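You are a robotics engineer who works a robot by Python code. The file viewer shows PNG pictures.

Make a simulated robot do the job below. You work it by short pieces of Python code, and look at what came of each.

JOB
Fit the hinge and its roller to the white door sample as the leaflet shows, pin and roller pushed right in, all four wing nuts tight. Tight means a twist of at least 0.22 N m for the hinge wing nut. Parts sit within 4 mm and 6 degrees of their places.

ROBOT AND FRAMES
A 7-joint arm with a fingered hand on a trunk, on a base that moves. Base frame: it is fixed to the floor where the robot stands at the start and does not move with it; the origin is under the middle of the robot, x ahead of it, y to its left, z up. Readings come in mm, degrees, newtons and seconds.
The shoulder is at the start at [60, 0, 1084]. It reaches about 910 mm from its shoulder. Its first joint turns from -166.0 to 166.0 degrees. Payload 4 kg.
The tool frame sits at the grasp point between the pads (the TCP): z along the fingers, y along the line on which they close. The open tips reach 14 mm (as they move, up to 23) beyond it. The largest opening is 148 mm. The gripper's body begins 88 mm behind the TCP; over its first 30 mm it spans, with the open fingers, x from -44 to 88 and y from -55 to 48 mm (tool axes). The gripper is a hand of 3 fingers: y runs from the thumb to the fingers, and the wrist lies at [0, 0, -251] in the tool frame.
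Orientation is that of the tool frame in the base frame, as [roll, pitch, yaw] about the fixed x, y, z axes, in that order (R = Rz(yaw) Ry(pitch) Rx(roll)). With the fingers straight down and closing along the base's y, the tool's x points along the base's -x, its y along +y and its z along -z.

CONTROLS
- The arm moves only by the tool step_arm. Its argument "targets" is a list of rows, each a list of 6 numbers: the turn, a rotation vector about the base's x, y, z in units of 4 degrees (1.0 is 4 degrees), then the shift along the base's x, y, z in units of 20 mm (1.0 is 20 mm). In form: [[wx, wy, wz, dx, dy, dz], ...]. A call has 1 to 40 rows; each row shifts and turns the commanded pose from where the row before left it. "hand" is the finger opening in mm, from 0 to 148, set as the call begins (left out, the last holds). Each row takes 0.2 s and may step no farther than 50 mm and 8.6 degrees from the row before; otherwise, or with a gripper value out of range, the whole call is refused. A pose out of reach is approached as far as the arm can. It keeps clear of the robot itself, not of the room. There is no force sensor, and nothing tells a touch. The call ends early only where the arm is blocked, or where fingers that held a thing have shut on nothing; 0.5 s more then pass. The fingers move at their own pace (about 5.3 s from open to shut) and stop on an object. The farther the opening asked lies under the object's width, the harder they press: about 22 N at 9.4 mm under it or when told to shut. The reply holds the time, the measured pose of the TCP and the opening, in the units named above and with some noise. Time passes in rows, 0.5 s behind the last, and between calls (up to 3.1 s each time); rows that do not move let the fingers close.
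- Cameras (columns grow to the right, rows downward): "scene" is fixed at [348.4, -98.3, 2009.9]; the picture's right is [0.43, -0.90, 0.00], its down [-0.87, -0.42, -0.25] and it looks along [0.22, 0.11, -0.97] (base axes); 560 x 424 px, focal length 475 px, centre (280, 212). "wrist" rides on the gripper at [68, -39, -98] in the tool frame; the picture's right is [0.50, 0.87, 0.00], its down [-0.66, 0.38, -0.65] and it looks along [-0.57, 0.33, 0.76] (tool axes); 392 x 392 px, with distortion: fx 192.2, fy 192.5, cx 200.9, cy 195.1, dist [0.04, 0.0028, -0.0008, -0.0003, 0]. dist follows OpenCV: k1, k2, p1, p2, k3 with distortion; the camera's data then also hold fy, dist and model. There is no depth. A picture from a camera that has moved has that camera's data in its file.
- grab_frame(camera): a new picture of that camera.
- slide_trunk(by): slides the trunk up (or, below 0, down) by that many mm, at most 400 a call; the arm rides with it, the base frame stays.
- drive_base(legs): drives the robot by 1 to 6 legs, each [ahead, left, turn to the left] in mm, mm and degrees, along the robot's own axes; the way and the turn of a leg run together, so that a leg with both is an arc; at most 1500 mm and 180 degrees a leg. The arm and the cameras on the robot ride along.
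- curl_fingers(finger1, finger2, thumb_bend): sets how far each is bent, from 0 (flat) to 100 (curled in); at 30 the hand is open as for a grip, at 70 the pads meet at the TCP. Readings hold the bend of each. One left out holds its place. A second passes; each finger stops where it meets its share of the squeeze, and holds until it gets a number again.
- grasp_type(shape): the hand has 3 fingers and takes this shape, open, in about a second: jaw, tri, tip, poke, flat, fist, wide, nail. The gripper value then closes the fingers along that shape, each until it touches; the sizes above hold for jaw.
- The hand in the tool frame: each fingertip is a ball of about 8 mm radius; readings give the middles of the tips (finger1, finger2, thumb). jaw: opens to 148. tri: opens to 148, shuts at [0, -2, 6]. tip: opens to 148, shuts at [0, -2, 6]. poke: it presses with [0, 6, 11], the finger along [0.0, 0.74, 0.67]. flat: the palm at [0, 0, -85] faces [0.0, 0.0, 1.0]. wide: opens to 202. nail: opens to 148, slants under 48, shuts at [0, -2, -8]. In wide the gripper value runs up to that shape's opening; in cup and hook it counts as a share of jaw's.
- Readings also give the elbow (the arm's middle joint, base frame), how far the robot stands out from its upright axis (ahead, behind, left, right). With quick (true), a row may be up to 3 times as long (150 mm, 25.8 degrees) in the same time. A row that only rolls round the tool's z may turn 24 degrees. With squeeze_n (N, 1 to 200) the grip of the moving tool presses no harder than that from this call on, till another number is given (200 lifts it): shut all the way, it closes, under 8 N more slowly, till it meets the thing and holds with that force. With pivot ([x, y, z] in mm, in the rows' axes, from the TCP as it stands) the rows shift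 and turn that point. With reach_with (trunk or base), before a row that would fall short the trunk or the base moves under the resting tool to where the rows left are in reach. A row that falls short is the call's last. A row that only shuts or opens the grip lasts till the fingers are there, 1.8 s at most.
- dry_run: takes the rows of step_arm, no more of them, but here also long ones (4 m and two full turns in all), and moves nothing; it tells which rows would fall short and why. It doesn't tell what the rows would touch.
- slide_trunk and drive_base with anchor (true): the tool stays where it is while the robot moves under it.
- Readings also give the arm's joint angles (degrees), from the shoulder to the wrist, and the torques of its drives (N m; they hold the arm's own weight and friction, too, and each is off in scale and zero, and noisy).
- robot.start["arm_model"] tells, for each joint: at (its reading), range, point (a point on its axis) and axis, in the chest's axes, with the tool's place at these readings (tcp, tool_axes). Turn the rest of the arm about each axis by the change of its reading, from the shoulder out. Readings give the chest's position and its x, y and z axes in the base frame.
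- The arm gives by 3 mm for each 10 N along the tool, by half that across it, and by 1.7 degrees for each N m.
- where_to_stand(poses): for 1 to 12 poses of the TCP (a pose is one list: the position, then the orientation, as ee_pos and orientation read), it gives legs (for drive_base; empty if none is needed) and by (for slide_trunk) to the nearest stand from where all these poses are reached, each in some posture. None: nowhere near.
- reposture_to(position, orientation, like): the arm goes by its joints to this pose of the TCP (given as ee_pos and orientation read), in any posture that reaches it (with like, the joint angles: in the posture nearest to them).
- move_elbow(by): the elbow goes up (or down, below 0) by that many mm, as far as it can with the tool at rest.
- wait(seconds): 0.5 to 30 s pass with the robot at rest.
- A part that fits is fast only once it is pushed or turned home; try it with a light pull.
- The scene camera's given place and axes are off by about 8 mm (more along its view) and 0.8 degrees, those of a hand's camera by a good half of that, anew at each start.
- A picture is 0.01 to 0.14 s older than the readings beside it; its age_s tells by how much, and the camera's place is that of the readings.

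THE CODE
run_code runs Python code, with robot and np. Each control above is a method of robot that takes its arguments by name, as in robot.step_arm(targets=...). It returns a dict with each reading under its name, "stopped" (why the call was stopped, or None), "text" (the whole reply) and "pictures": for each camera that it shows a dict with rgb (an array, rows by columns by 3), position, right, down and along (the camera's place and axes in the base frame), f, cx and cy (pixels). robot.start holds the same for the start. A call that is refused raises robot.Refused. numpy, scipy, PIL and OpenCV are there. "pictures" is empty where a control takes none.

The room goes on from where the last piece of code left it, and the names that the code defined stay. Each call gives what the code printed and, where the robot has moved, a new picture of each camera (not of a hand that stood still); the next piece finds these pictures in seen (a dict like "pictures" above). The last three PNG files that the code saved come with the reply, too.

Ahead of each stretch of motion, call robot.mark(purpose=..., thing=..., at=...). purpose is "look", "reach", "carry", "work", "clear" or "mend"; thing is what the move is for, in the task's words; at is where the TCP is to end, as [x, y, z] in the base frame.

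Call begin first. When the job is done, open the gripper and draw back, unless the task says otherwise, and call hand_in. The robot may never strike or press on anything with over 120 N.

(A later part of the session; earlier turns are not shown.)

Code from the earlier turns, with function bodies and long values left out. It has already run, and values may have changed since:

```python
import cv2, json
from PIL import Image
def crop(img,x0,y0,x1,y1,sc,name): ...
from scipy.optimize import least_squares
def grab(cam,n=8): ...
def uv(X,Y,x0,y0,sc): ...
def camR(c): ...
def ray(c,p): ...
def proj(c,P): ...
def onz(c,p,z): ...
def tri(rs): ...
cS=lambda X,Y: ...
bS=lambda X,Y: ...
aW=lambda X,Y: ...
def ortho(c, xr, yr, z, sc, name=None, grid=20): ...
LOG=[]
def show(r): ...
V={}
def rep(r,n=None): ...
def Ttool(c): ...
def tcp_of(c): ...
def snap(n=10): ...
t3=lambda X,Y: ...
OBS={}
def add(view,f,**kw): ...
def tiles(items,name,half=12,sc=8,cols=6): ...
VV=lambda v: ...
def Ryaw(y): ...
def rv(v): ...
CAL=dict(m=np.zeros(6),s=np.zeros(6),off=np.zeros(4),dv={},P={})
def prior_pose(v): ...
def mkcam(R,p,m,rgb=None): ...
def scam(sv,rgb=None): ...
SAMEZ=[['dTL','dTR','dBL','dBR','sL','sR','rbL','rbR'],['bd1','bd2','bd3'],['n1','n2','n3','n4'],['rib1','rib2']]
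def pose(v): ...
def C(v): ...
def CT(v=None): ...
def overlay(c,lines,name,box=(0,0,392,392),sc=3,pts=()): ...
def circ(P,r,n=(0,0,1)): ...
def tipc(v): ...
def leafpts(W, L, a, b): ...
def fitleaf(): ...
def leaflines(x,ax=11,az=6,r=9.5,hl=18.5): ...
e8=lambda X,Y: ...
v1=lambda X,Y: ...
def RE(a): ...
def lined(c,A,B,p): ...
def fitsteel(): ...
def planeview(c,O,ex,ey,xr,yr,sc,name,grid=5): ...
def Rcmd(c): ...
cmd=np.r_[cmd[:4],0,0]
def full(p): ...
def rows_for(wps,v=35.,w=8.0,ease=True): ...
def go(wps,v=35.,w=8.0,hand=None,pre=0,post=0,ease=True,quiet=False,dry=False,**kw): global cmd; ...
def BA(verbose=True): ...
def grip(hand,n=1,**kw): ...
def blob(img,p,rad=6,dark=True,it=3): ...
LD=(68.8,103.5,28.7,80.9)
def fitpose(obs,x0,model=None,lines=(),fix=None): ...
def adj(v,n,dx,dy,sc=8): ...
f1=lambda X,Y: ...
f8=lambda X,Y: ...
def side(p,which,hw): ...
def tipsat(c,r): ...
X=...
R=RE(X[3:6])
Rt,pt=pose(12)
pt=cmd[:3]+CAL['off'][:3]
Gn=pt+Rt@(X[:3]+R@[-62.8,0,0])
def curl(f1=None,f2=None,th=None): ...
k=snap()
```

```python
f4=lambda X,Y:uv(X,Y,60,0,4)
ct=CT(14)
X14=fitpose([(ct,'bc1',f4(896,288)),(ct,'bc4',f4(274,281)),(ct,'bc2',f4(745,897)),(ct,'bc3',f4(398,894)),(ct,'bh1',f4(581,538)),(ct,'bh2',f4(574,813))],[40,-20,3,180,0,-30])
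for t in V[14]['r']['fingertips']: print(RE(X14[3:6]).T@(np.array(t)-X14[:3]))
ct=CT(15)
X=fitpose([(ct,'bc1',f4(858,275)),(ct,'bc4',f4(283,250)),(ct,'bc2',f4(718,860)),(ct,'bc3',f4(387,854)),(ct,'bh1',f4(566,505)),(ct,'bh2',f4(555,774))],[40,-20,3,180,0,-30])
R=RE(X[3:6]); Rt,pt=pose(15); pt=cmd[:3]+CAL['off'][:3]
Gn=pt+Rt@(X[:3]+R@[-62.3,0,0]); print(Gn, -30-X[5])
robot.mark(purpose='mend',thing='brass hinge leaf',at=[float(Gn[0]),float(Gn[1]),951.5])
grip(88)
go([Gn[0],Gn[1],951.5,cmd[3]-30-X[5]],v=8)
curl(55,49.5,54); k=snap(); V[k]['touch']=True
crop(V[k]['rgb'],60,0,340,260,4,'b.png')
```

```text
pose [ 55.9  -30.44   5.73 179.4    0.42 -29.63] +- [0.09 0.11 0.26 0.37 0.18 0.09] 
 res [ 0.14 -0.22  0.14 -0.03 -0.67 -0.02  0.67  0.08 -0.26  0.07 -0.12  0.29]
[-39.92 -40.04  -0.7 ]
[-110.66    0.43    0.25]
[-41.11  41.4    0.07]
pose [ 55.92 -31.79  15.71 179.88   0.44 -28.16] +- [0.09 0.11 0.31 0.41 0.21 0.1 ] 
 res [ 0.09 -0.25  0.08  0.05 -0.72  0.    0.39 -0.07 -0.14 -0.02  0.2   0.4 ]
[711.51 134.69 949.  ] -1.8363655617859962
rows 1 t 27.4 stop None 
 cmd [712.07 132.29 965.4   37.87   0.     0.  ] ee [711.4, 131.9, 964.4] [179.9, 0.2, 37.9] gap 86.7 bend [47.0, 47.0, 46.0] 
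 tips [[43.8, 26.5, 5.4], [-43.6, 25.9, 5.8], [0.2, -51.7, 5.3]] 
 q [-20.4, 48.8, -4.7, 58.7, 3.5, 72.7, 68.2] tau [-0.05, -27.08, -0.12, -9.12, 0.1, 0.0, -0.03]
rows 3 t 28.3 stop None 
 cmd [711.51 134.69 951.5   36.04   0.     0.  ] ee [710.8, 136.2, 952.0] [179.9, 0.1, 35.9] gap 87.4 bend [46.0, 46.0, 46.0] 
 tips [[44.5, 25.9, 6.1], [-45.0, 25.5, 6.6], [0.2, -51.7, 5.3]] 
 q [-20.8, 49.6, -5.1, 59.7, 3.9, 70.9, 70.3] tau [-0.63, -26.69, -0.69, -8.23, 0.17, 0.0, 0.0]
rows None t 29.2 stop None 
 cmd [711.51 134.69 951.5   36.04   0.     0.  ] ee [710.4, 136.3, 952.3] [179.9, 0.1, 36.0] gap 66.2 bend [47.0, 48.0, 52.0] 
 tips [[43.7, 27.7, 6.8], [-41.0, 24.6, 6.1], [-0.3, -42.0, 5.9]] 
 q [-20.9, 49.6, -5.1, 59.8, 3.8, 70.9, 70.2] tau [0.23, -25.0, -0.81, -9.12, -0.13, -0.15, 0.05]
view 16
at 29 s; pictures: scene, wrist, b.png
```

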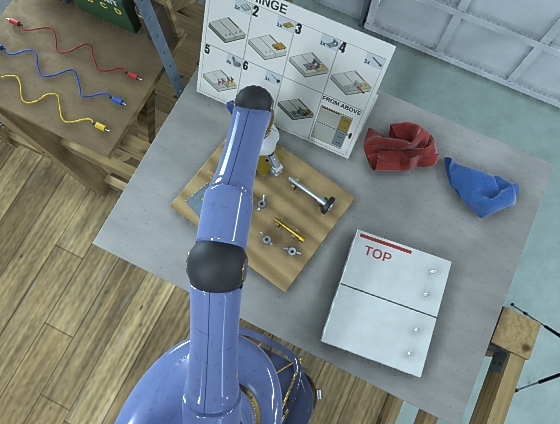

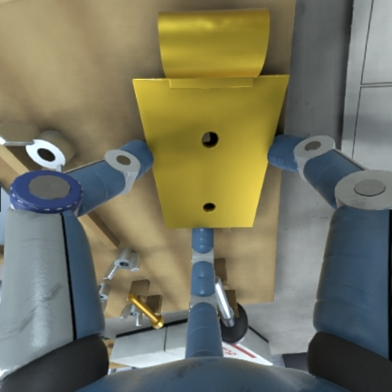

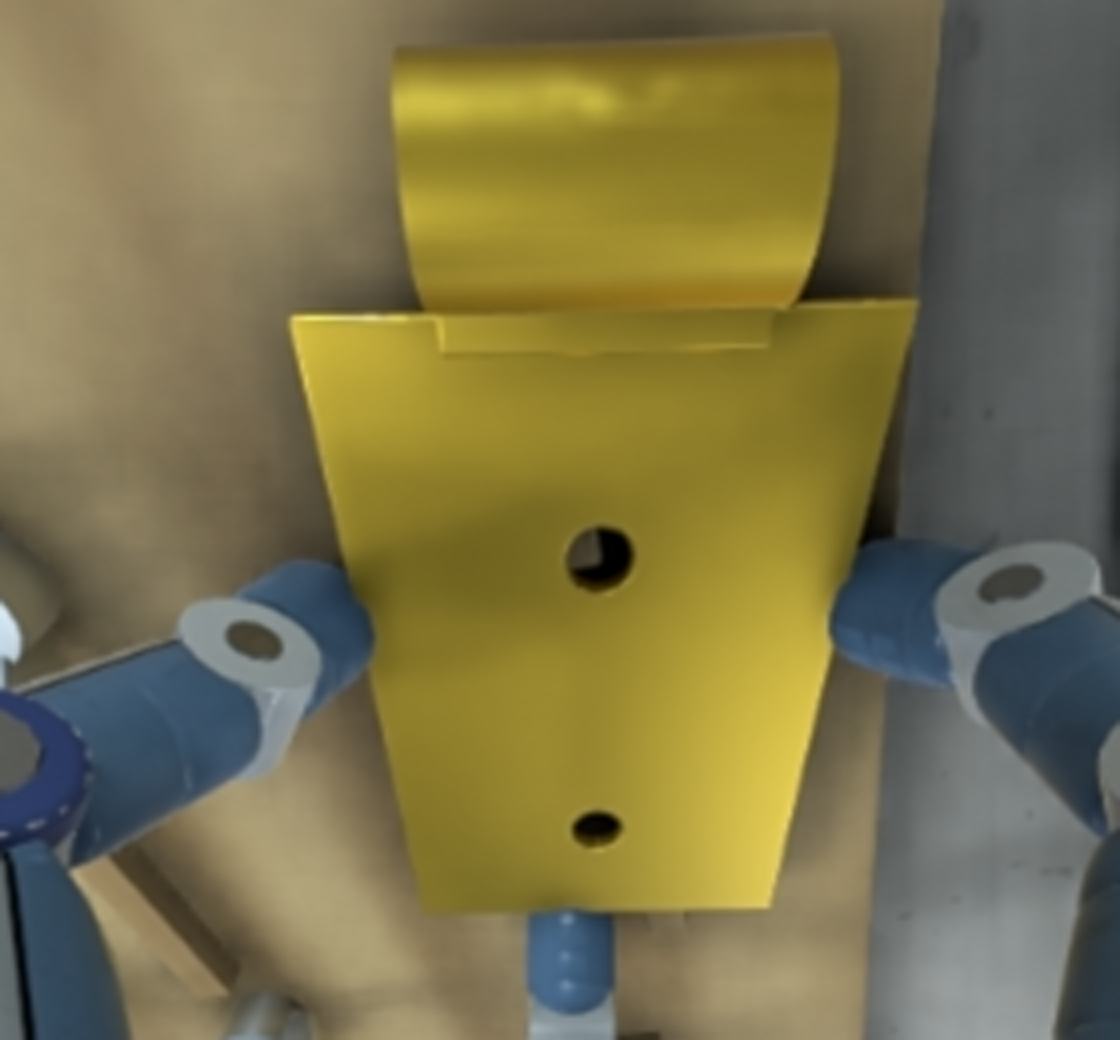

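```python
robot.mark(purpose='carry',thing='brass hinge leaf',at=[602,-333,985])
go(cmd+[0,0,10,0,0,0],v=5); k=snap(); V[k]['touch']=True
crop(V[k]['rgb'],60,0,340,260,4,'b.png')
```

```text
rows 3 t 30.3 stop None 
 cmd [711.51 134.69 961.5   36.04   0.     0.  ] ee [710.2, 134.4, 960.5] [179.8, 0.4, 35.9] gap 66.6 bend [46.0, 49.0, 53.0] 
 tips [[43.9, 27.9, 5.9], [-39.9, 23.8, 5.7], [-0.7, -40.2, 5.6]] 
 q [-20.9, 49.0, -5.1, 59.2, 3.8, 72.1, 70.3] tau [-0.11, -28.58, -0.49, -10.72, 0.16, 0.0, -0.01]
view 17
at 30 s; pictures: scene, wrist, b.png
```

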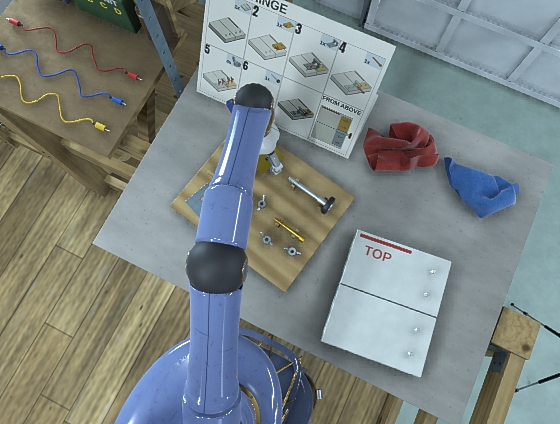

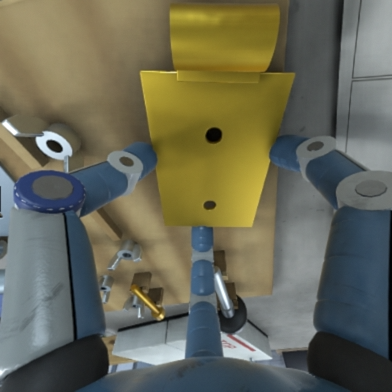

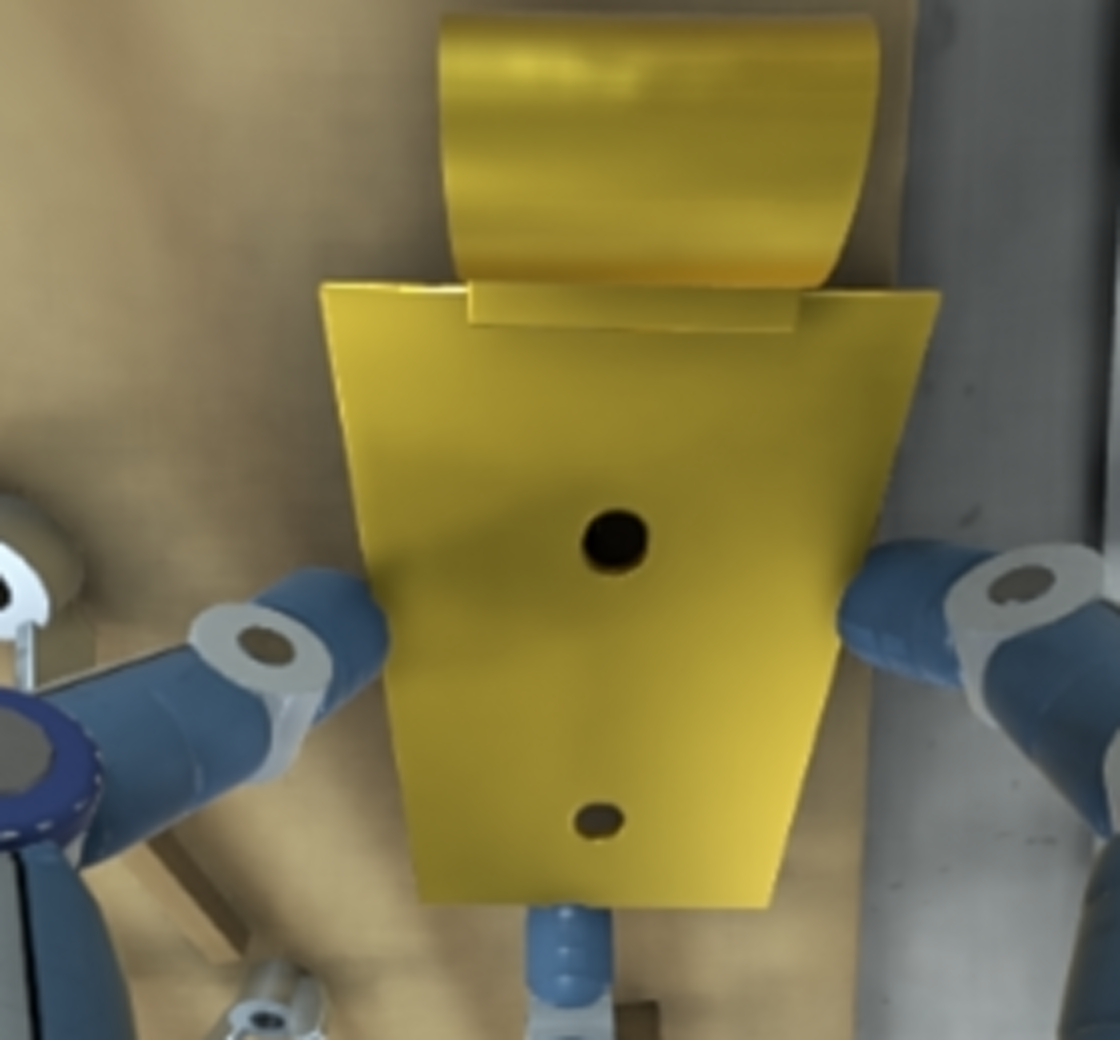

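```python
from scipy.ndimage import map_coordinates, gaussian_filter1d
def edgepts(c,P,T,chan,rng=3.0,sign=0,thr=3):
    """P: 3D points, T: 3D tangents; returns found edge pixels, normals"""
    p=proj(c,P); q=proj(c,P+0.2*T); t=q-p; t/=np.linalg.norm(t,axis=1)[:,None]; n=np.c_[-t[:,1],t[:,0]]
    ss=np.arange(-rng-1.5,rng+1.51,0.1); G=p[:,None,:]+ss[None,:,None]*n[:,None,:]
    if chan.ndim==2: chan=chan[...,None]
    g=np.stack([gaussian_filter1d(map_coordinates(chan[...,i],[G[...,1],G[...,0]],order=3,mode='nearest'),5,axis=1,order=1)*10 for i in range(chan.shape[2])],-1)
    g=np.linalg.norm(g,axis=2) if sign==0 else g[...,0]*sign
    g[:,np.abs(ss)>rng]=0; j=g.argmax(1); ok=(g.max(1)>thr)&(np.abs(ss[j])<rng-0.15)&(p>2).all(1)&(p[:,0]<chan.shape[1]-3)&(p[:,1]<chan.shape[0]-3)
    return p+ss[j][:,None]*n,n,ok
def seg(A,B,n,a=0.05,b=0.95):
    A=np.array(A,float);B=np.array(B,float);u=np.linspace(a,b,n)[:,None]; return A+u*(B-A),np.tile((B-A)/np.linalg.norm(B-A),(n,1))
def arc(Cn,r,n=16,ex=(1,0,0),ey=(0,1,0),a0=0,a1=360):
    t=np.radians(np.linspace(a0,a1,n,endpoint=(a1-a0<360)))[:,None]; ex=np.array(ex);ey=np.array(ey)
    return np.array(Cn)+r*(np.cos(t)*ex+np.sin(t)*ey),-np.sin(t)*ex+np.cos(t)*ey
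def leafmodel(d):
    W,L,a,b,rh=d
    S_=[seg([0,-W/2,0],[-L,-W/2,0],24),seg([-L,-W/2,0],[-L,W/2,0],14),seg([-L,W/2,0],[0,W/2,0],24),seg([0,W/2,0],[0,21,0],5,.15,.9),seg([0,-21,0],[0,-W/2,0],5,.1,.85),arc([-a,0,0],rh),arc([-b,0,0],rh)]
    return np.vstack([s_[0] for s_ in S_]),np.vstack([s_[1] for s_ in S_])
def edgefit(cams,x0,model,d,free=(),chanf=lambda im:im,rngs=(4,2,1.5),name=None,box=None,sc=4,prior=None,thr=3):
    x=np.r_[x0[:6],[d[i] for i in free]].astype(float); d=np.array(d,float)
    def mp(x):
        dd=d.copy(); dd[list(free)]=x[6:]; P,T=model(dd); R=RE(x[3:6]); return x[:3]+P@R.T,T@R.T
    chs=[chanf(c['rgb']) for c in cams]
    for rng in rngs:
        P,T=mp(x); E=[edgepts(c,P,T,ch,rng,thr=thr) for c,ch in zip(cams,chs)]
        def res(x):
            P,_=mp(x); r=[(((proj(c,P)-e)*n).sum(1))[ok] for c,(e,n,ok) in zip(cams,E)]
            r=np.concatenate(r); r=np.sign(r)*0.3*np.sqrt(np.log1p((r/0.3)**2))
            if prior: r=np.r_[r,[(x[i]-v)/sg*0.5 for i,v,sg in prior]]
            return r
        so=least_squares(res,x); x=so.x
    print('fit',x,'n',len(so.fun),'med',round(float(np.median(np.abs(so.fun))),3))
    if name:
        c=cams[0]; e,n,ok=E[0]; P,_=mp(x); p=proj(c,P)
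        if box is None: box=(max(0,int(p[:,0].min())-15),max(0,int(p[:,1].min())-15),min(c['rgb'].shape[1],int(p[:,0].max())+15),min(c['rgb'].shape[0],int(p[:,1].max())+15))
        im=overlay(c,[],None,box,sc)
        for a in p: cv2.circle(im,tuple(np.round(((a-box[:2]+.5)*sc-.5)*16).astype(int).tolist()),20,(255,0,0),-1,cv2.LINE_AA,4)
        for a in e[ok]: cv2.circle(im,tuple(np.round(((a-box[:2]+.5)*sc-.5)*16).astype(int).tolist()),14,(0,255,255),-1,cv2.LINE_AA,4)
        Image.fromarray(im).save(name)
    return x
LDD=list(LD)+[4.5]
for v in (16,17):
    ct=CT(v); pts={16:[(918,300),(289,316),(771,908),(423,914)],17:[(942,291),(319,281),(769,909),(419,905)]}[v]
    X=fitpose([(ct,n,f4(*p)) for n,p in zip(['bc1','bc4','bc2','bc3'],pts)],[40,-20,3,180,0,-30])
    X=edgefit([ct],X,leafmodel,LDD,free=(1,2,4),name='a.png',sc=5)
    for t in V[v]['r']['fingertips']: print(RE(X[3:6]).T@(np.array(t)-X[:3]))
```

```text
pose [ 55.23 -28.13   2.84 179.62   0.53 -31.38] +- [0.1  0.12 0.27 0.38 0.18 0.1 ] 
 res [ 0.1  -0.28  0.05  0.16 -0.65  0.22  0.37  0.01]
fit [ 55.5  -28.3    2.05 179.92   0.99 -31.35 103.74  28.78   4.54] n 99 med 0.108
[-39.29 -41.68  -4.14]
[-109.99    5.03   -2.15]
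[-40.59  40.73  -3.1 ]
pose [ 58.27 -26.09   5.37 179.3   -1.04 -29.29] +- [0.09 0.12 0.28 0.39 0.19 0.1 ] 
 res [ 0.07 -0.21  0.03  0.1  -0.54  0.16  0.33  0.05]
fit [ 58.3  -26.31   4.75 179.13  -0.42 -29.35 103.71  28.79   4.52] n 99 med 0.177
[-39.11 -40.17  -2.05]
[-110.15    4.48   -1.69]
[-44.61  41.04  -0.56]
at 30 s; pictures: a.png
```

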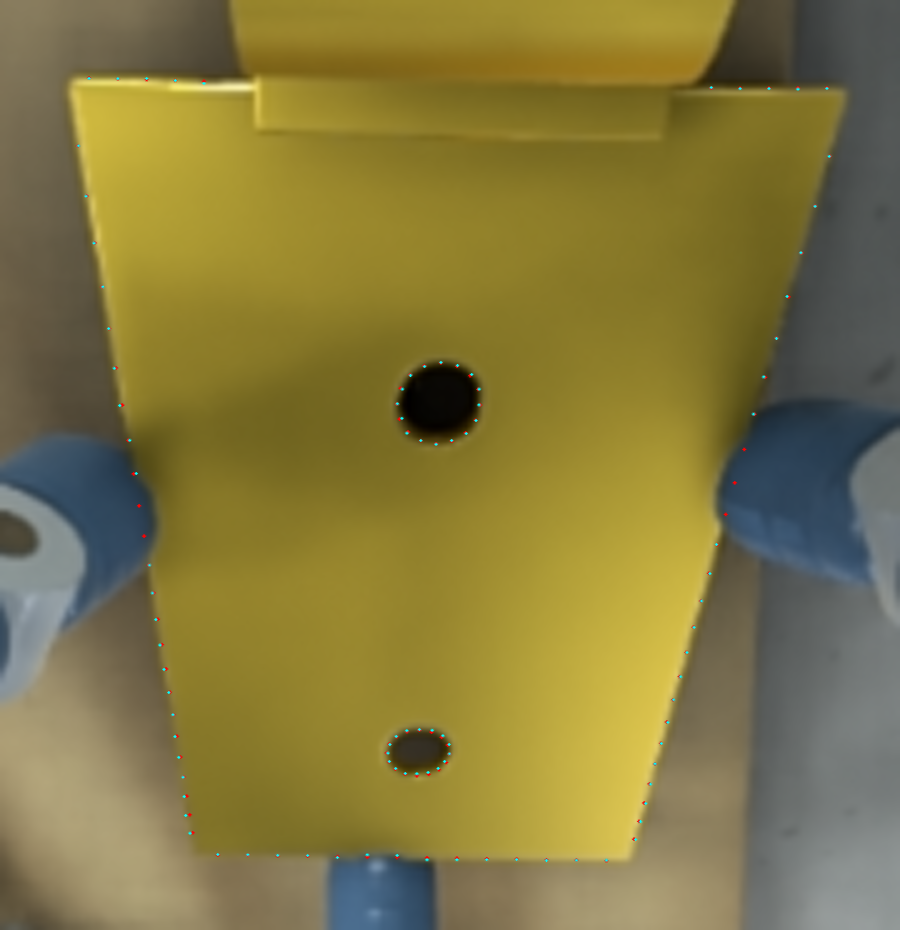

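```python
X17=X.copy()
k=snap(); V[k]['touch']=True; X=edgefit([CT(k)],X,leafmodel,LDD,free=(1,2,4))
go(cmd+[0,0,6,0,0,0],v=2,ease=False); k=snap(); V[k]['touch']=True
X=edgefit([CT(k)],X,leafmodel,LDD,free=(1,2,4),name='a.png',sc=5)
for t in V[k]['r']['fingertips']: print(RE(X[3:6]).T@(np.array(t)-X[:3]))
```

```text
view 18
fit [ 58.31 -26.3    4.7  179.17  -0.38 -29.35 103.73  28.78   4.53] n 99 med 0.118
rows 3 t 31.2 stop None 
 cmd [711.51 134.69 967.5   36.04   0.     0.  ] ee [710.2, 133.6, 968.1] [179.8, 0.4, 35.9] gap 66.6 bend [46.0, 49.0, 53.0] 
 tips [[43.9, 27.9, 5.9], [-39.9, 23.8, 5.7], [-0.7, -40.2, 5.6]] 
 q [-20.8, 48.9, -5.2, 58.3, 3.8, 73.1, 70.3] tau [0.21, -28.59, -0.22, -10.5, 0.2, 0.0, -0.06]
view 19
fit [ 58.39 -26.21   4.89 179.35  -0.6  -29.25 103.55  28.72   4.49] n 99 med 0.179
[-39.06 -40.11  -1.87]
[-110.17    4.41   -1.9 ]
[-44.71  41.09  -0.71]
at 31 s; pictures: scene, wrist, a.png
```

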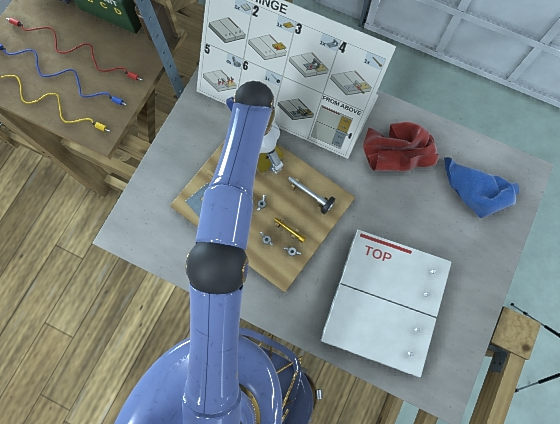

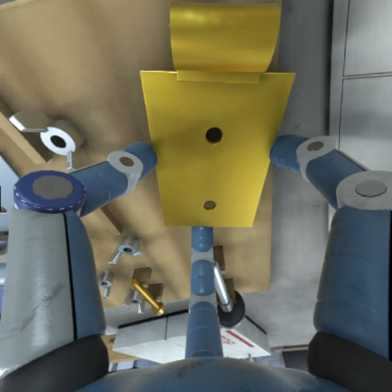

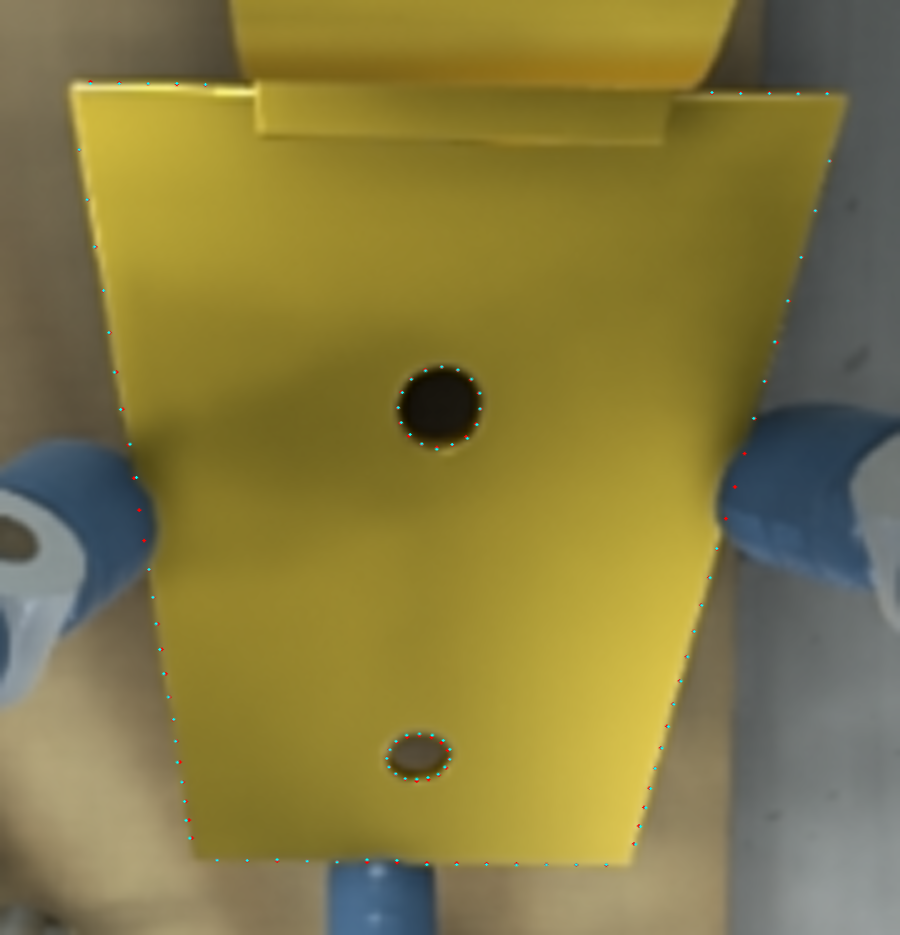

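```python
robot.mark(purpose='mend',thing='brass hinge leaf',at=[708,136,950])
h=np.radians(cmd[3]+120)
go([cmd[0]+4*np.cos(h),cmd[1]+4*np.sin(h),950.5,cmd[3]],v=4); k=snap(); V[k]['touch']=True
X=edgefit([CT(k)],X,leafmodel,LDD,rngs=(7,4,2,1.5),name='a.png',sc=5)
for t in V[k]['r']['fingertips']: print(RE(X[3:6]).T@(np.array(t)-X[:3]))
```

```text
rows 6 t 32.8 stop None 
 cmd [707.86 136.31 950.5   36.04   0.     0.  ] ee [707.0, 137.4, 951.1] [179.8, 0.3, 35.9] gap 66.6 bend [46.0, 49.0, 53.0] 
 tips [[43.4, 29.1, 5.8], [-39.9, 23.8, 5.7], [-0.7, -40.2, 5.6]] 
 q [-21.2, 49.0, -5.1, 60.8, 3.9, 70.4, 70.5] tau [-0.01, -24.0, 0.1, -8.56, 0.35, -0.03, -0.06]
view 20
fit [ 58.47 -25.52   2.37 179.53   0.93 -29.04] n 100 med 0.175
[-39.73 -40.41  -3.12]
[-109.98    4.64   -1.51]
[-44.65  41.58  -2.17]
at 33 s; pictures: scene, wrist, a.png
```

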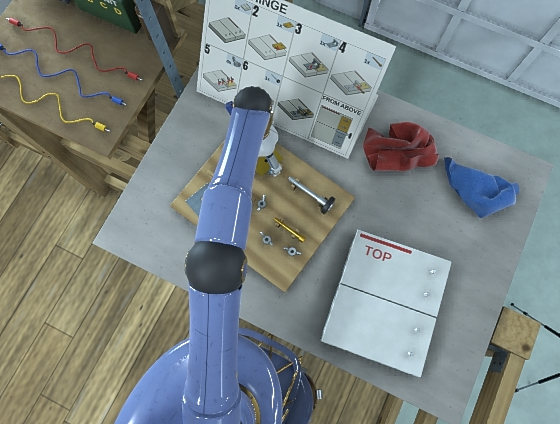

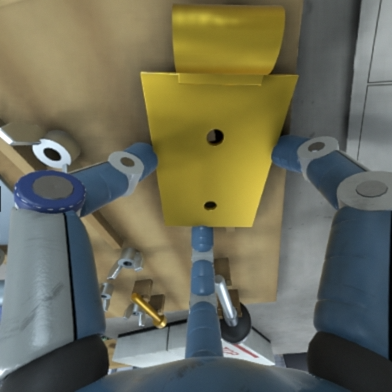

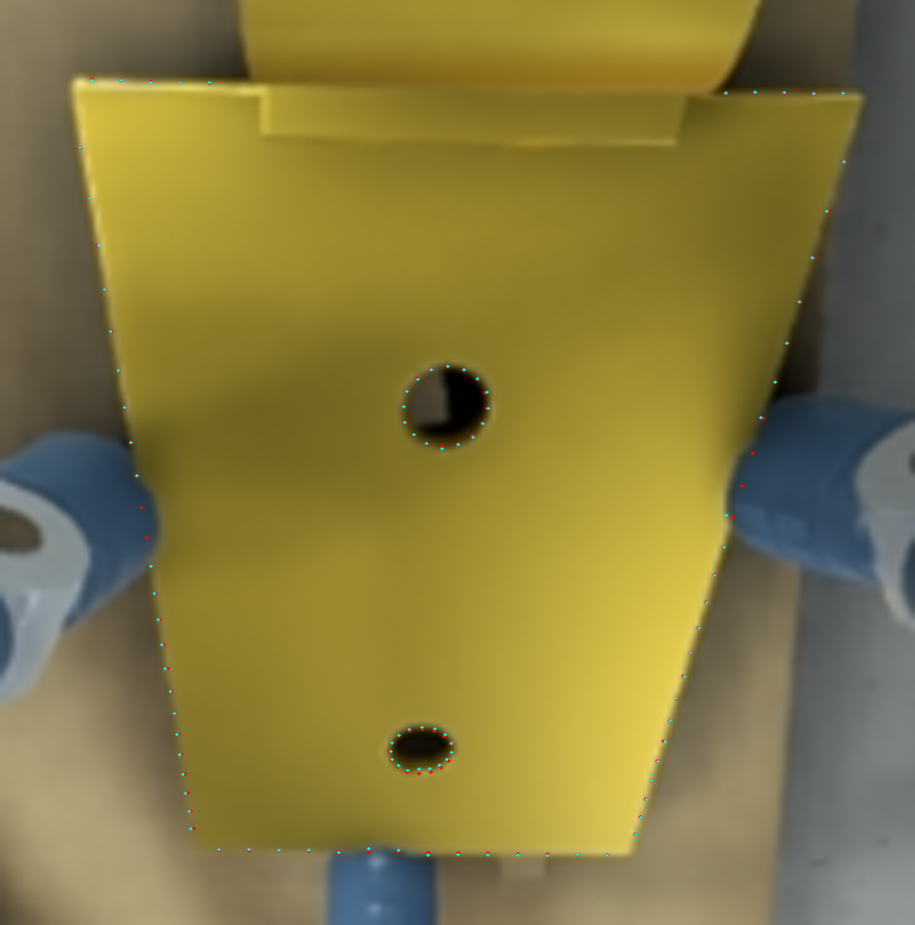

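```python
go(cmd+[0,0,-1.5,0,0,0],v=4)
robot.mark(purpose='carry',thing='brass hinge leaf',at=[602,-333,985])
go(cmd+[0,0,16,0,0,0],v=5); k=snap(); V[k]['touch']=True
X=edgefit([CT(k)],X,leafmodel,LDD,rngs=(7,4,2,1.5),name='a.png',sc=5)
for t in V[k]['r']['fingertips']: print(RE(X[3:6]).T@(np.array(t)-X[:3]))
```

```text
rows 1 t 33.5 stop None 
 cmd [707.86 136.31 949.    36.04   0.     0.  ] ee [707.2, 137.1, 950.9] [179.7, 0.1, 36.0] gap 66.9 bend [46.0, 49.0, 53.0] 
 tips [[43.4, 29.1, 5.8], [-40.6, 23.2, 5.9], [-0.7, -40.2, 5.6]] 
 q [-21.2, 49.0, -5.2, 60.9, 3.8, 70.3, 70.5] tau [-0.92, -21.83, 0.27, -6.61, 0.62, 0.02, -0.07]
rows 4 t 34.8 stop None 
 cmd [707.86 136.31 965.    36.04   0.     0.  ] ee [706.7, 135.9, 963.9] [179.8, 0.2, 35.9] gap 66.7 bend [45.0, 49.0, 54.0] 
 tips [[45.3, 30.8, 5.8], [-39.9, 24.0, 6.7], [0.7, -38.8, 6.6]] 
 q [-21.1, 48.4, -5.2, 59.8, 3.8, 72.2, 70.5] tau [-0.07, -29.84, -0.53, -10.3, 0.1, -0.09, -0.03]
view 21
fit [ 59.31 -24.53   4.41 179.57  -0.34 -28.71] n 99 med 0.175
[-38.86 -41.79  -1.93]
[-110.31    5.11   -2.9 ]
[-44.54  40.69  -2.14]
at 35 s; pictures: scene, wrist, a.png
```

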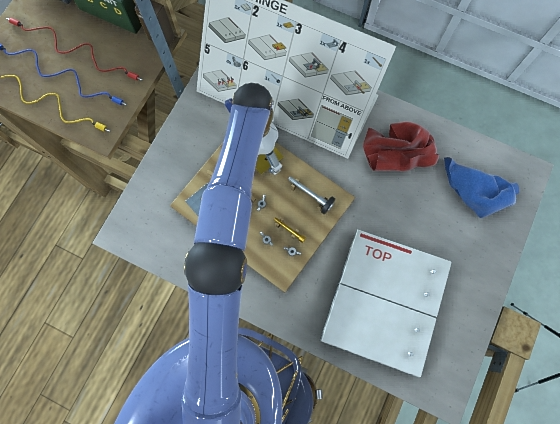

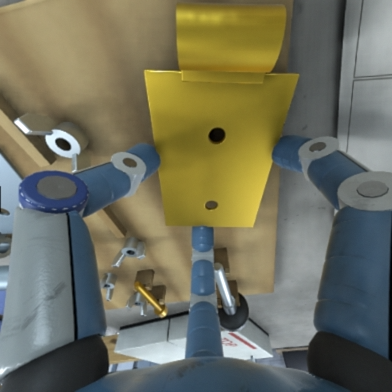

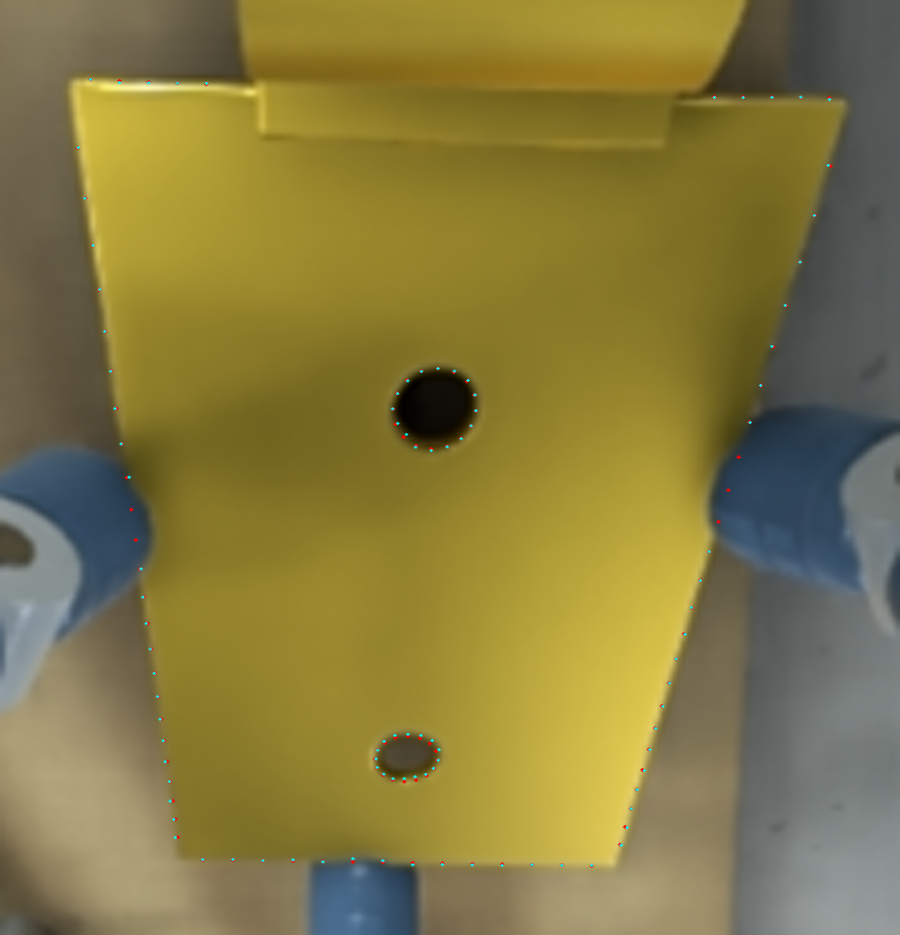

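```python
Xb=X.copy()
P=CAL['P']; dh=np.degrees(np.arctan2(*(P['dTR']-P['dBR']+P['dTL']-P['dBL'])[[1,0]])); print(dh)
ex=np.array([np.cos(np.radians(dh)),np.sin(np.radians(dh)),0]); ey=np.array([-ex[1],ex[0],0])
O=P['sR']+ey*34; O[2]=967.3
STUD=[O+ex*a for a in (92,40,-40,-92)]; print(STUD)
for n,b in [('s4',(108,313)),('s2',(278,584)),('s1',(321,650))]: print(onz(C(2),t3(*b),967.3))
def tool_for(X,Pw,yaw):
    """tool pose (cmd form) that puts the held part's origin at Pw, level, with heading yaw"""
    Rt=RE([0,0,yaw])@RE(X[3:6]).T; n=-Rt[:,2]; t=np.cross([0,0,1],n); t=np.degrees(t*np.arcsin(np.linalg.norm(t))/max(1e-9,np.linalg.norm(t)))
    Ry=rv(t).T@Rt; y=np.degrees(np.arctan2(Ry[1,0],Ry[0,0]))
    return np.r_[np.array(Pw)-Rt@X[:3],y,t[:2]]
T=tool_for(Xb,O+ex*11.2+[0,0,32],dh+180); print(T)
im=overlay(CT(21),[],None)
for i,c in enumerate([[650,-130,1016,100],[630,-215,1015,125],[618,-265,1012,140],[612,-285,1010,148]]):
    cc=mkcam(Rcmd(c),np.array(c[:3]),CAL['m'])
    for j,p in enumerate(proj(cc,np.array(STUD)+[0,0,15])): cv2.putText(im,'+%d%d'%(i,j+1),(int(p[0]*3)-6,int(p[1]*3)+4),0,0.6,(255,0,0),2)
Image.fromarray(im).save('a.png')
```

```text
5.782589163235742
[array([ 619.93, -331.13,  967.3 ]), array([ 568.19, -336.37,  967.3 ]), array([ 488.6 , -344.43,  967.3 ]), array([ 436.87, -349.67,  967.3 ])]
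[ 438.17 -349.42  967.3 ]
[ 569.32 -337.6   967.3 ]
[ 619.86 -331.49  967.3 ]
[ 603.74 -339.74 1003.39  157.07   -0.46    0.29]
at 35 s; pictures: a.png
```

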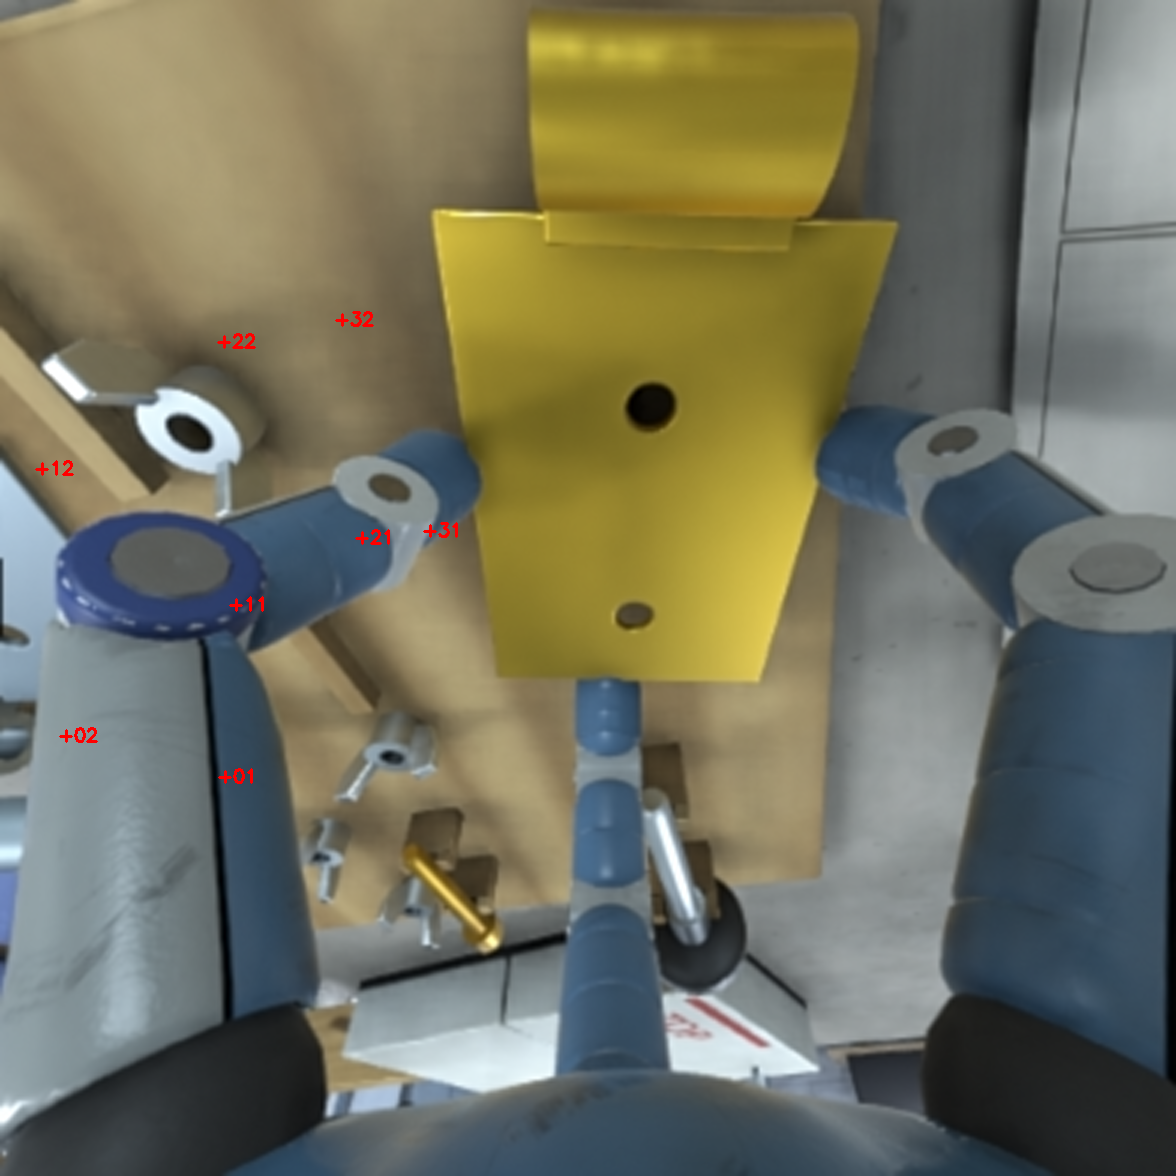

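```python
go([[700,125,1000,42],[660,20,1016,70],[597,-262,1012,139]],v=22,w=5); k=snap(); V[k]['touch']=True
X=edgefit([CT(k)],X,leafmodel,LDD,rngs=(7,4,2,1.5))
def studlines(): return [circ(S_+[0,0,h],4) for S_ in STUD for h in (0,15.5)]
overlay(C(k),studlines(),'a.png')
```

```text
rows 26 t 40.4 stop None 
 cmd [ 597. -262. 1012.  139.    0.    0.] ee [595.2, -261.7, 1012.4] [-179.7, 0.2, 139.0] gap 66.7 bend [45.0, 49.0, 54.0] 
 tips [[45.3, 30.8, 5.8], [-39.9, 24.0, 6.7], [0.7, -38.8, 6.6]] 
 q [29.9, 27.8, 7.2, 87.1, -4.0, 65.2, -70.8] tau [-0.87, -22.55, 0.48, -9.39, -0.06, 0.02, 0.0]
view 22
fit [ 59.26 -24.46   6.15 179.31  -1.16 -28.81] n 91 med 0.177
at 40 s; pictures: scene, wrist, a.png
```

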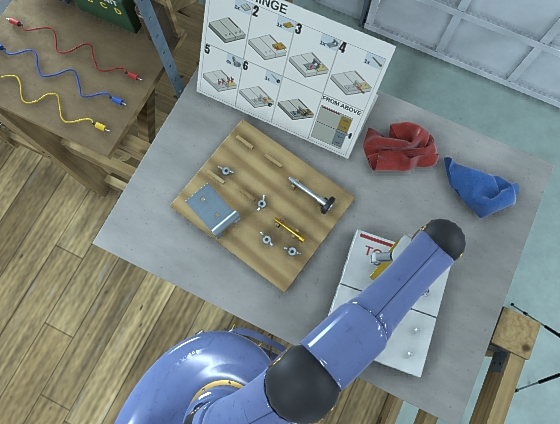

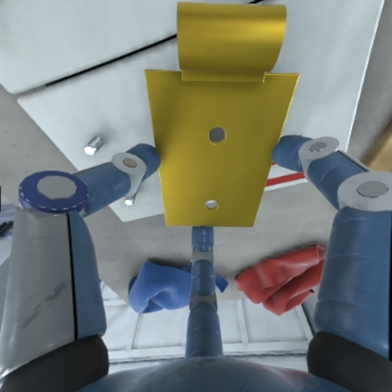

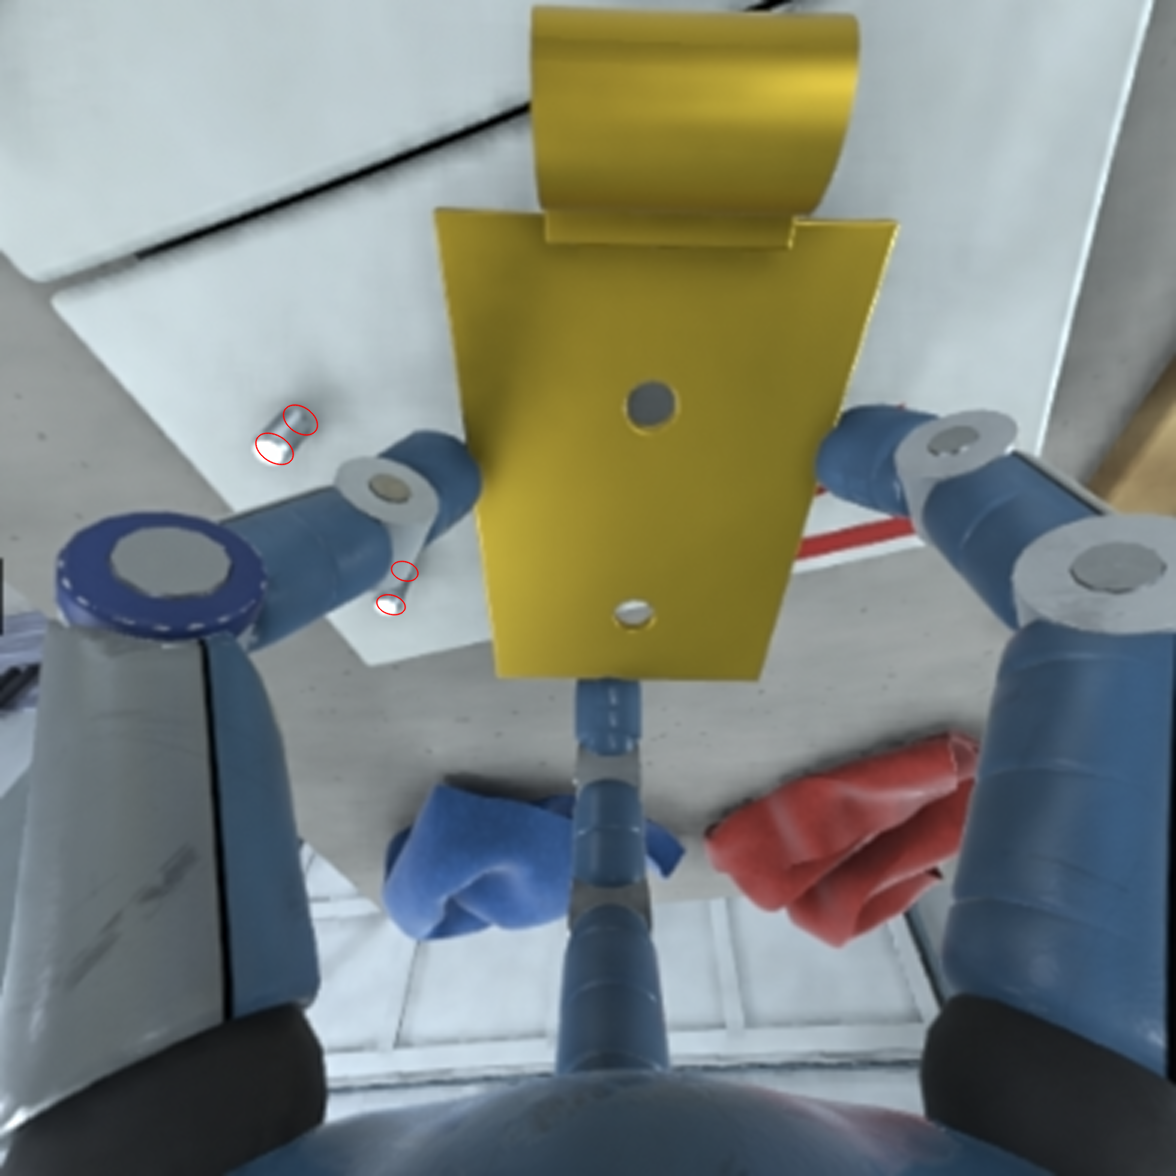

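```python
lin=lambda im:255*(np.asarray(im)/255.)**2.2
for v in (21,22): edgefit([CT(v)],Xb,leafmodel,LDD,chanf=lin,thr=1.5)
add(22,t3,dTR=(370,667),sR=(42,290),t2=(272,449),t1=(390,605))
add(2,t3,t4=(76,322),t2=(266,605),t1=(310,670))
add(1,v1,t4=(219,290),t3=(187,418),t2=(151,575),t1=(131,660))
tiles([('%s %s'%k,VV(k[0])['rgb'],p,[]) for k,p in OBS.items() if k[0]==22 or k[1][0]=='t'],'b.png',cols=4,half=14,sc=10)
```

```text
fit [ 59.23 -24.52   4.63 179.45  -0.44 -28.7 ] n 99 med 0.178
fit [ 59.42 -24.55   5.55 179.56  -1.09 -28.66] n 95 med 0.235
at 40 s; pictures: b.png
```

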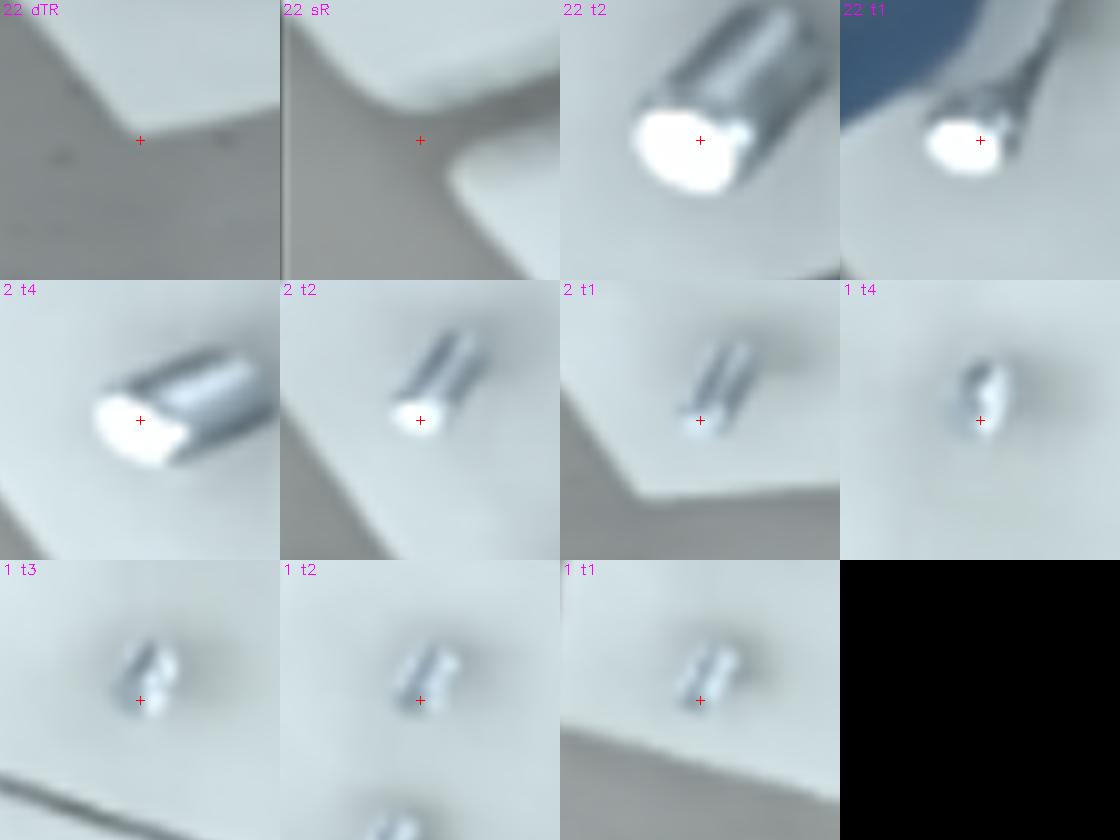

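```python
adj(22,'t2',-14,11,10);adj(22,'t1',-15,6,10);adj(2,'t4',-7,11,10);adj(2,'t2',-3,-2,10);adj(2,'t1',0,2,10);adj(22,'dTR',-5,-1,10);adj(22,'sR',-4,2,10)
for n in ['t1','t2','t3','t4']: adj(1,n,-2,3,10)
for k in list(OBS):
    if k[0] in (11,12): OBS.pop(k)
OBS.pop((9,'dTL')); adj(9,'bd2',10,8); adj(9,'dBL',8,2); adj(9,'rbL',0,0); adj(9,'rbR',-3,0); adj(9,'sL',4,-3)
SAMEZ.append(['t1','t2','t3','t4'])
BA(('t','d','s','n'))
P=CAL['P']
for a,b in [('t1','t2'),('t2','t3'),('t3','t4'),('t1','t4')]: d=P[a]-P[b]; print(a,b,np.linalg.norm(d),np.degrees(np.arctan2(d[1],d[0])))
```

```text
mount [-0.33 -1.69  2.4  -0.4   0.2  -0.08 -0.16] +- [0.41 0.4  1.   0.08 0.09 0.1  0.23] 
scene [-1.18  3.16  4.64  0.62 -0.56 -0.33] off [ 0.16  0.02 -0.06 -0.05]
0 rms 0.39 [ 0.13  0.98  0.49  0.09 -0.02 -0.03] {'dBL': array([0.56, 1.26])}
1 rms 0.27 [ 0.48  0.51  0.21  0.06 -0.02  0.01] {}
2 rms 0.38 [-0.01 -0.13 -0.49  0.01 -0.06 -0.04] {'bd2': array([-0.93, -0.36])}
3 rms 0.34 [ 0.05 -0.74 -0.13  0.07  0.05  0.1 ] {}
4 rms 0.21 [-0.21  0.01  0.34  0.05  0.02 -0.05] {}
5 rms 0.21 [ 0.01 -0.23  0.43  0.05 -0.07 -0.03] {}
6 rms 0.17 [-0.18 -0.34  0.4  -0.03 -0.09  0.07] {}
8 rms 0.06 [-0.06  0.01 -0.27  0.   -0.    0.01] {}
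9 rms 0.35 [-0.02 -0.17 -0.65  0.02  0.01 -0.04] {}
22 rms 0.09 [-0.19  0.16 -0.39  0.    0.02  0.01] {}
S rms 0.31 None {}
dBL [ 380.7  -170.25  967.18] [0.58 0.66 1.21]
dBR [ 403.91 -387.87  967.25] [1.   0.88 1.21]
dTL [ 638.44 -144.76  967.07] [0.58 0.54 1.18]
dTR [ 658.97 -361.5   967.3 ] [0.87 0.67 1.21]
n1 [532.98 -32.37 949.28] [0.49 0.52 1.15]
n2 [532.78  32.08 949.14] [0.49 0.5  1.15]
n3 [604.51  79.84 949.25] [0.44 0.42 1.12]
n4 [641.39 192.26 949.21] [0.6  0.46 1.15]
sL [ 510.21 -157.76  967.11] [0.62 0.59 1.19]
sR [ 531.69 -374.    967.27] [0.77 0.68 1.2 ]
sc1 [599.23 220.6  939.58] [0.74 0.53 1.19]
sc2 [535.37 247.54 939.89] [0.86 0.63 1.18]
sh1 [537.6  165.69 939.86] [0.83 0.57 1.19]
sh2 [558.05 213.4  939.81] [0.78 0.56 1.18]
t1 [ 617.88 -330.82  985.23] [1.1  0.75 1.44]
t2 [ 567.27 -335.99  985.24] [0.83 0.75 1.42]
t3 [ 487.66 -343.59  985.27] [1.22 0.89 1.45]
t4 [ 436.72 -348.29  985.34] [0.79 0.88 1.43]
t1 t2 50.87333415833253 5.832090843512983
t2 t3 79.96658130935623 5.454110527078237
t3 t4 51.16230556874077 5.2621313307339594
t1 t4 182.00087911600588 5.50579660125334
at 40 s; pictures: none, as the robot has not moved
```

```python
for z in (983.3,984,984.7): print(z,[onz(C(22),OBS[(22,n)],z)[:2] for n in ('t1','t2')],[onz(C(2),OBS[(2,n)],z)[:2] for n in ('t1','t2','t4')])
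dh=5.7; ex=np.array([np.cos(np.radians(dh)),np.sin(np.radians(dh)),0]); ey=np.array([-ex[1],ex[0],0])
t2=onz(C(22),OBS[(22,'t2')],984.); O=t2-ex*39.6; O[2]=967.2; print(O)
STUD=[O+ex*a for a in (91.6,39.6,-39.6,-91.6)]
def studlines(): return [circ(S_+[0,0,h],r) for S_ in STUD for h,r in ((0,4),(16.8,3.2))]
Xb=np.array([59.3,-24.53,5.0,179.5,-0.7,-28.7])
T=tool_for(Xb,STUD[1]-ex*28.75+[0,0,24.5],dh+180); T[:3]+=[0.3,0,0.8]; print(T)
robot.mark(purpose='carry',thing='brass hinge leaf',at=[float(T[0]),float(T[1]),983.])
go([np.r_[T[:3]+[-1,15,8],T[3]-3,T[4:]],T],v=18,w=5); k=snap(); V[k]['touch']=True
X=edgefit([CT(k)],Xb,leafmodel,LDD,chanf=lin,thr=1.5)
def doorlines():
    f=lambda a,b:O+ex*a+ey*b
    return [[f(1.7,-34),f(129.5,-34),f(129.5,184),f(1.7,184),f(1.7,-34)],[f(-1.7,-34),f(-1.7,184)]]
def dense(L): return np.vstack([np.linspace(a,b,20) for a,b in zip(L[:-1],L[1:])])
overlay(C(k),studlines()+[dense(l) for l in doorlines()],'a.png',(70,0,350,260),4)
crop(V[k]['rgb'],195,115,240,225,9,'b.png')
```

```text
983.3 [array([ 619.5 , -332.17]), array([ 568.11, -337.45])] [array([ 619.59, -331.82]), array([ 569.14, -337.34]), array([ 437.7 , -350.42])]
984 [array([ 618.93, -331.7 ]), array([ 567.82, -336.95])] [array([ 618.79, -331.3 ]), array([ 568.5, -336.8]), array([ 437.48, -349.84])]
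984.7 [array([ 618.36, -331.23]), array([ 567.54, -336.45])] [array([ 617.99, -330.78]), array([ 567.86, -336.26]), array([ 437.26, -349.25])]
[ 528.42 -340.88  967.2 ]
[ 603.74 -340.35  996.78  157.     -0.57    0.65]
rows 6 t 42.1 stop None 
 cmd [ 603.74 -340.35  996.78  157.     -0.57    0.65] ee [604.3, -338.7, 996.6] [-179.5, -0.4, 156.8] gap 66.7 bend [45.0, 49.0, 54.0] 
 tips [[45.3, 30.8, 5.8], [-39.9, 24.0, 6.7], [0.7, -38.8, 6.6]] 
 q [37.6, 36.7, 9.3, 75.1, -6.7, 68.9, -94.6] tau [-0.72, -26.1, 0.47, -9.73, -0.12, 0.02, -0.01]
view 23
fit [ 59.44 -24.53   5.74 179.77  -1.05 -28.59] n 100 med 0.185
at 42 s; pictures: scene, wrist, a.png, b.png
```

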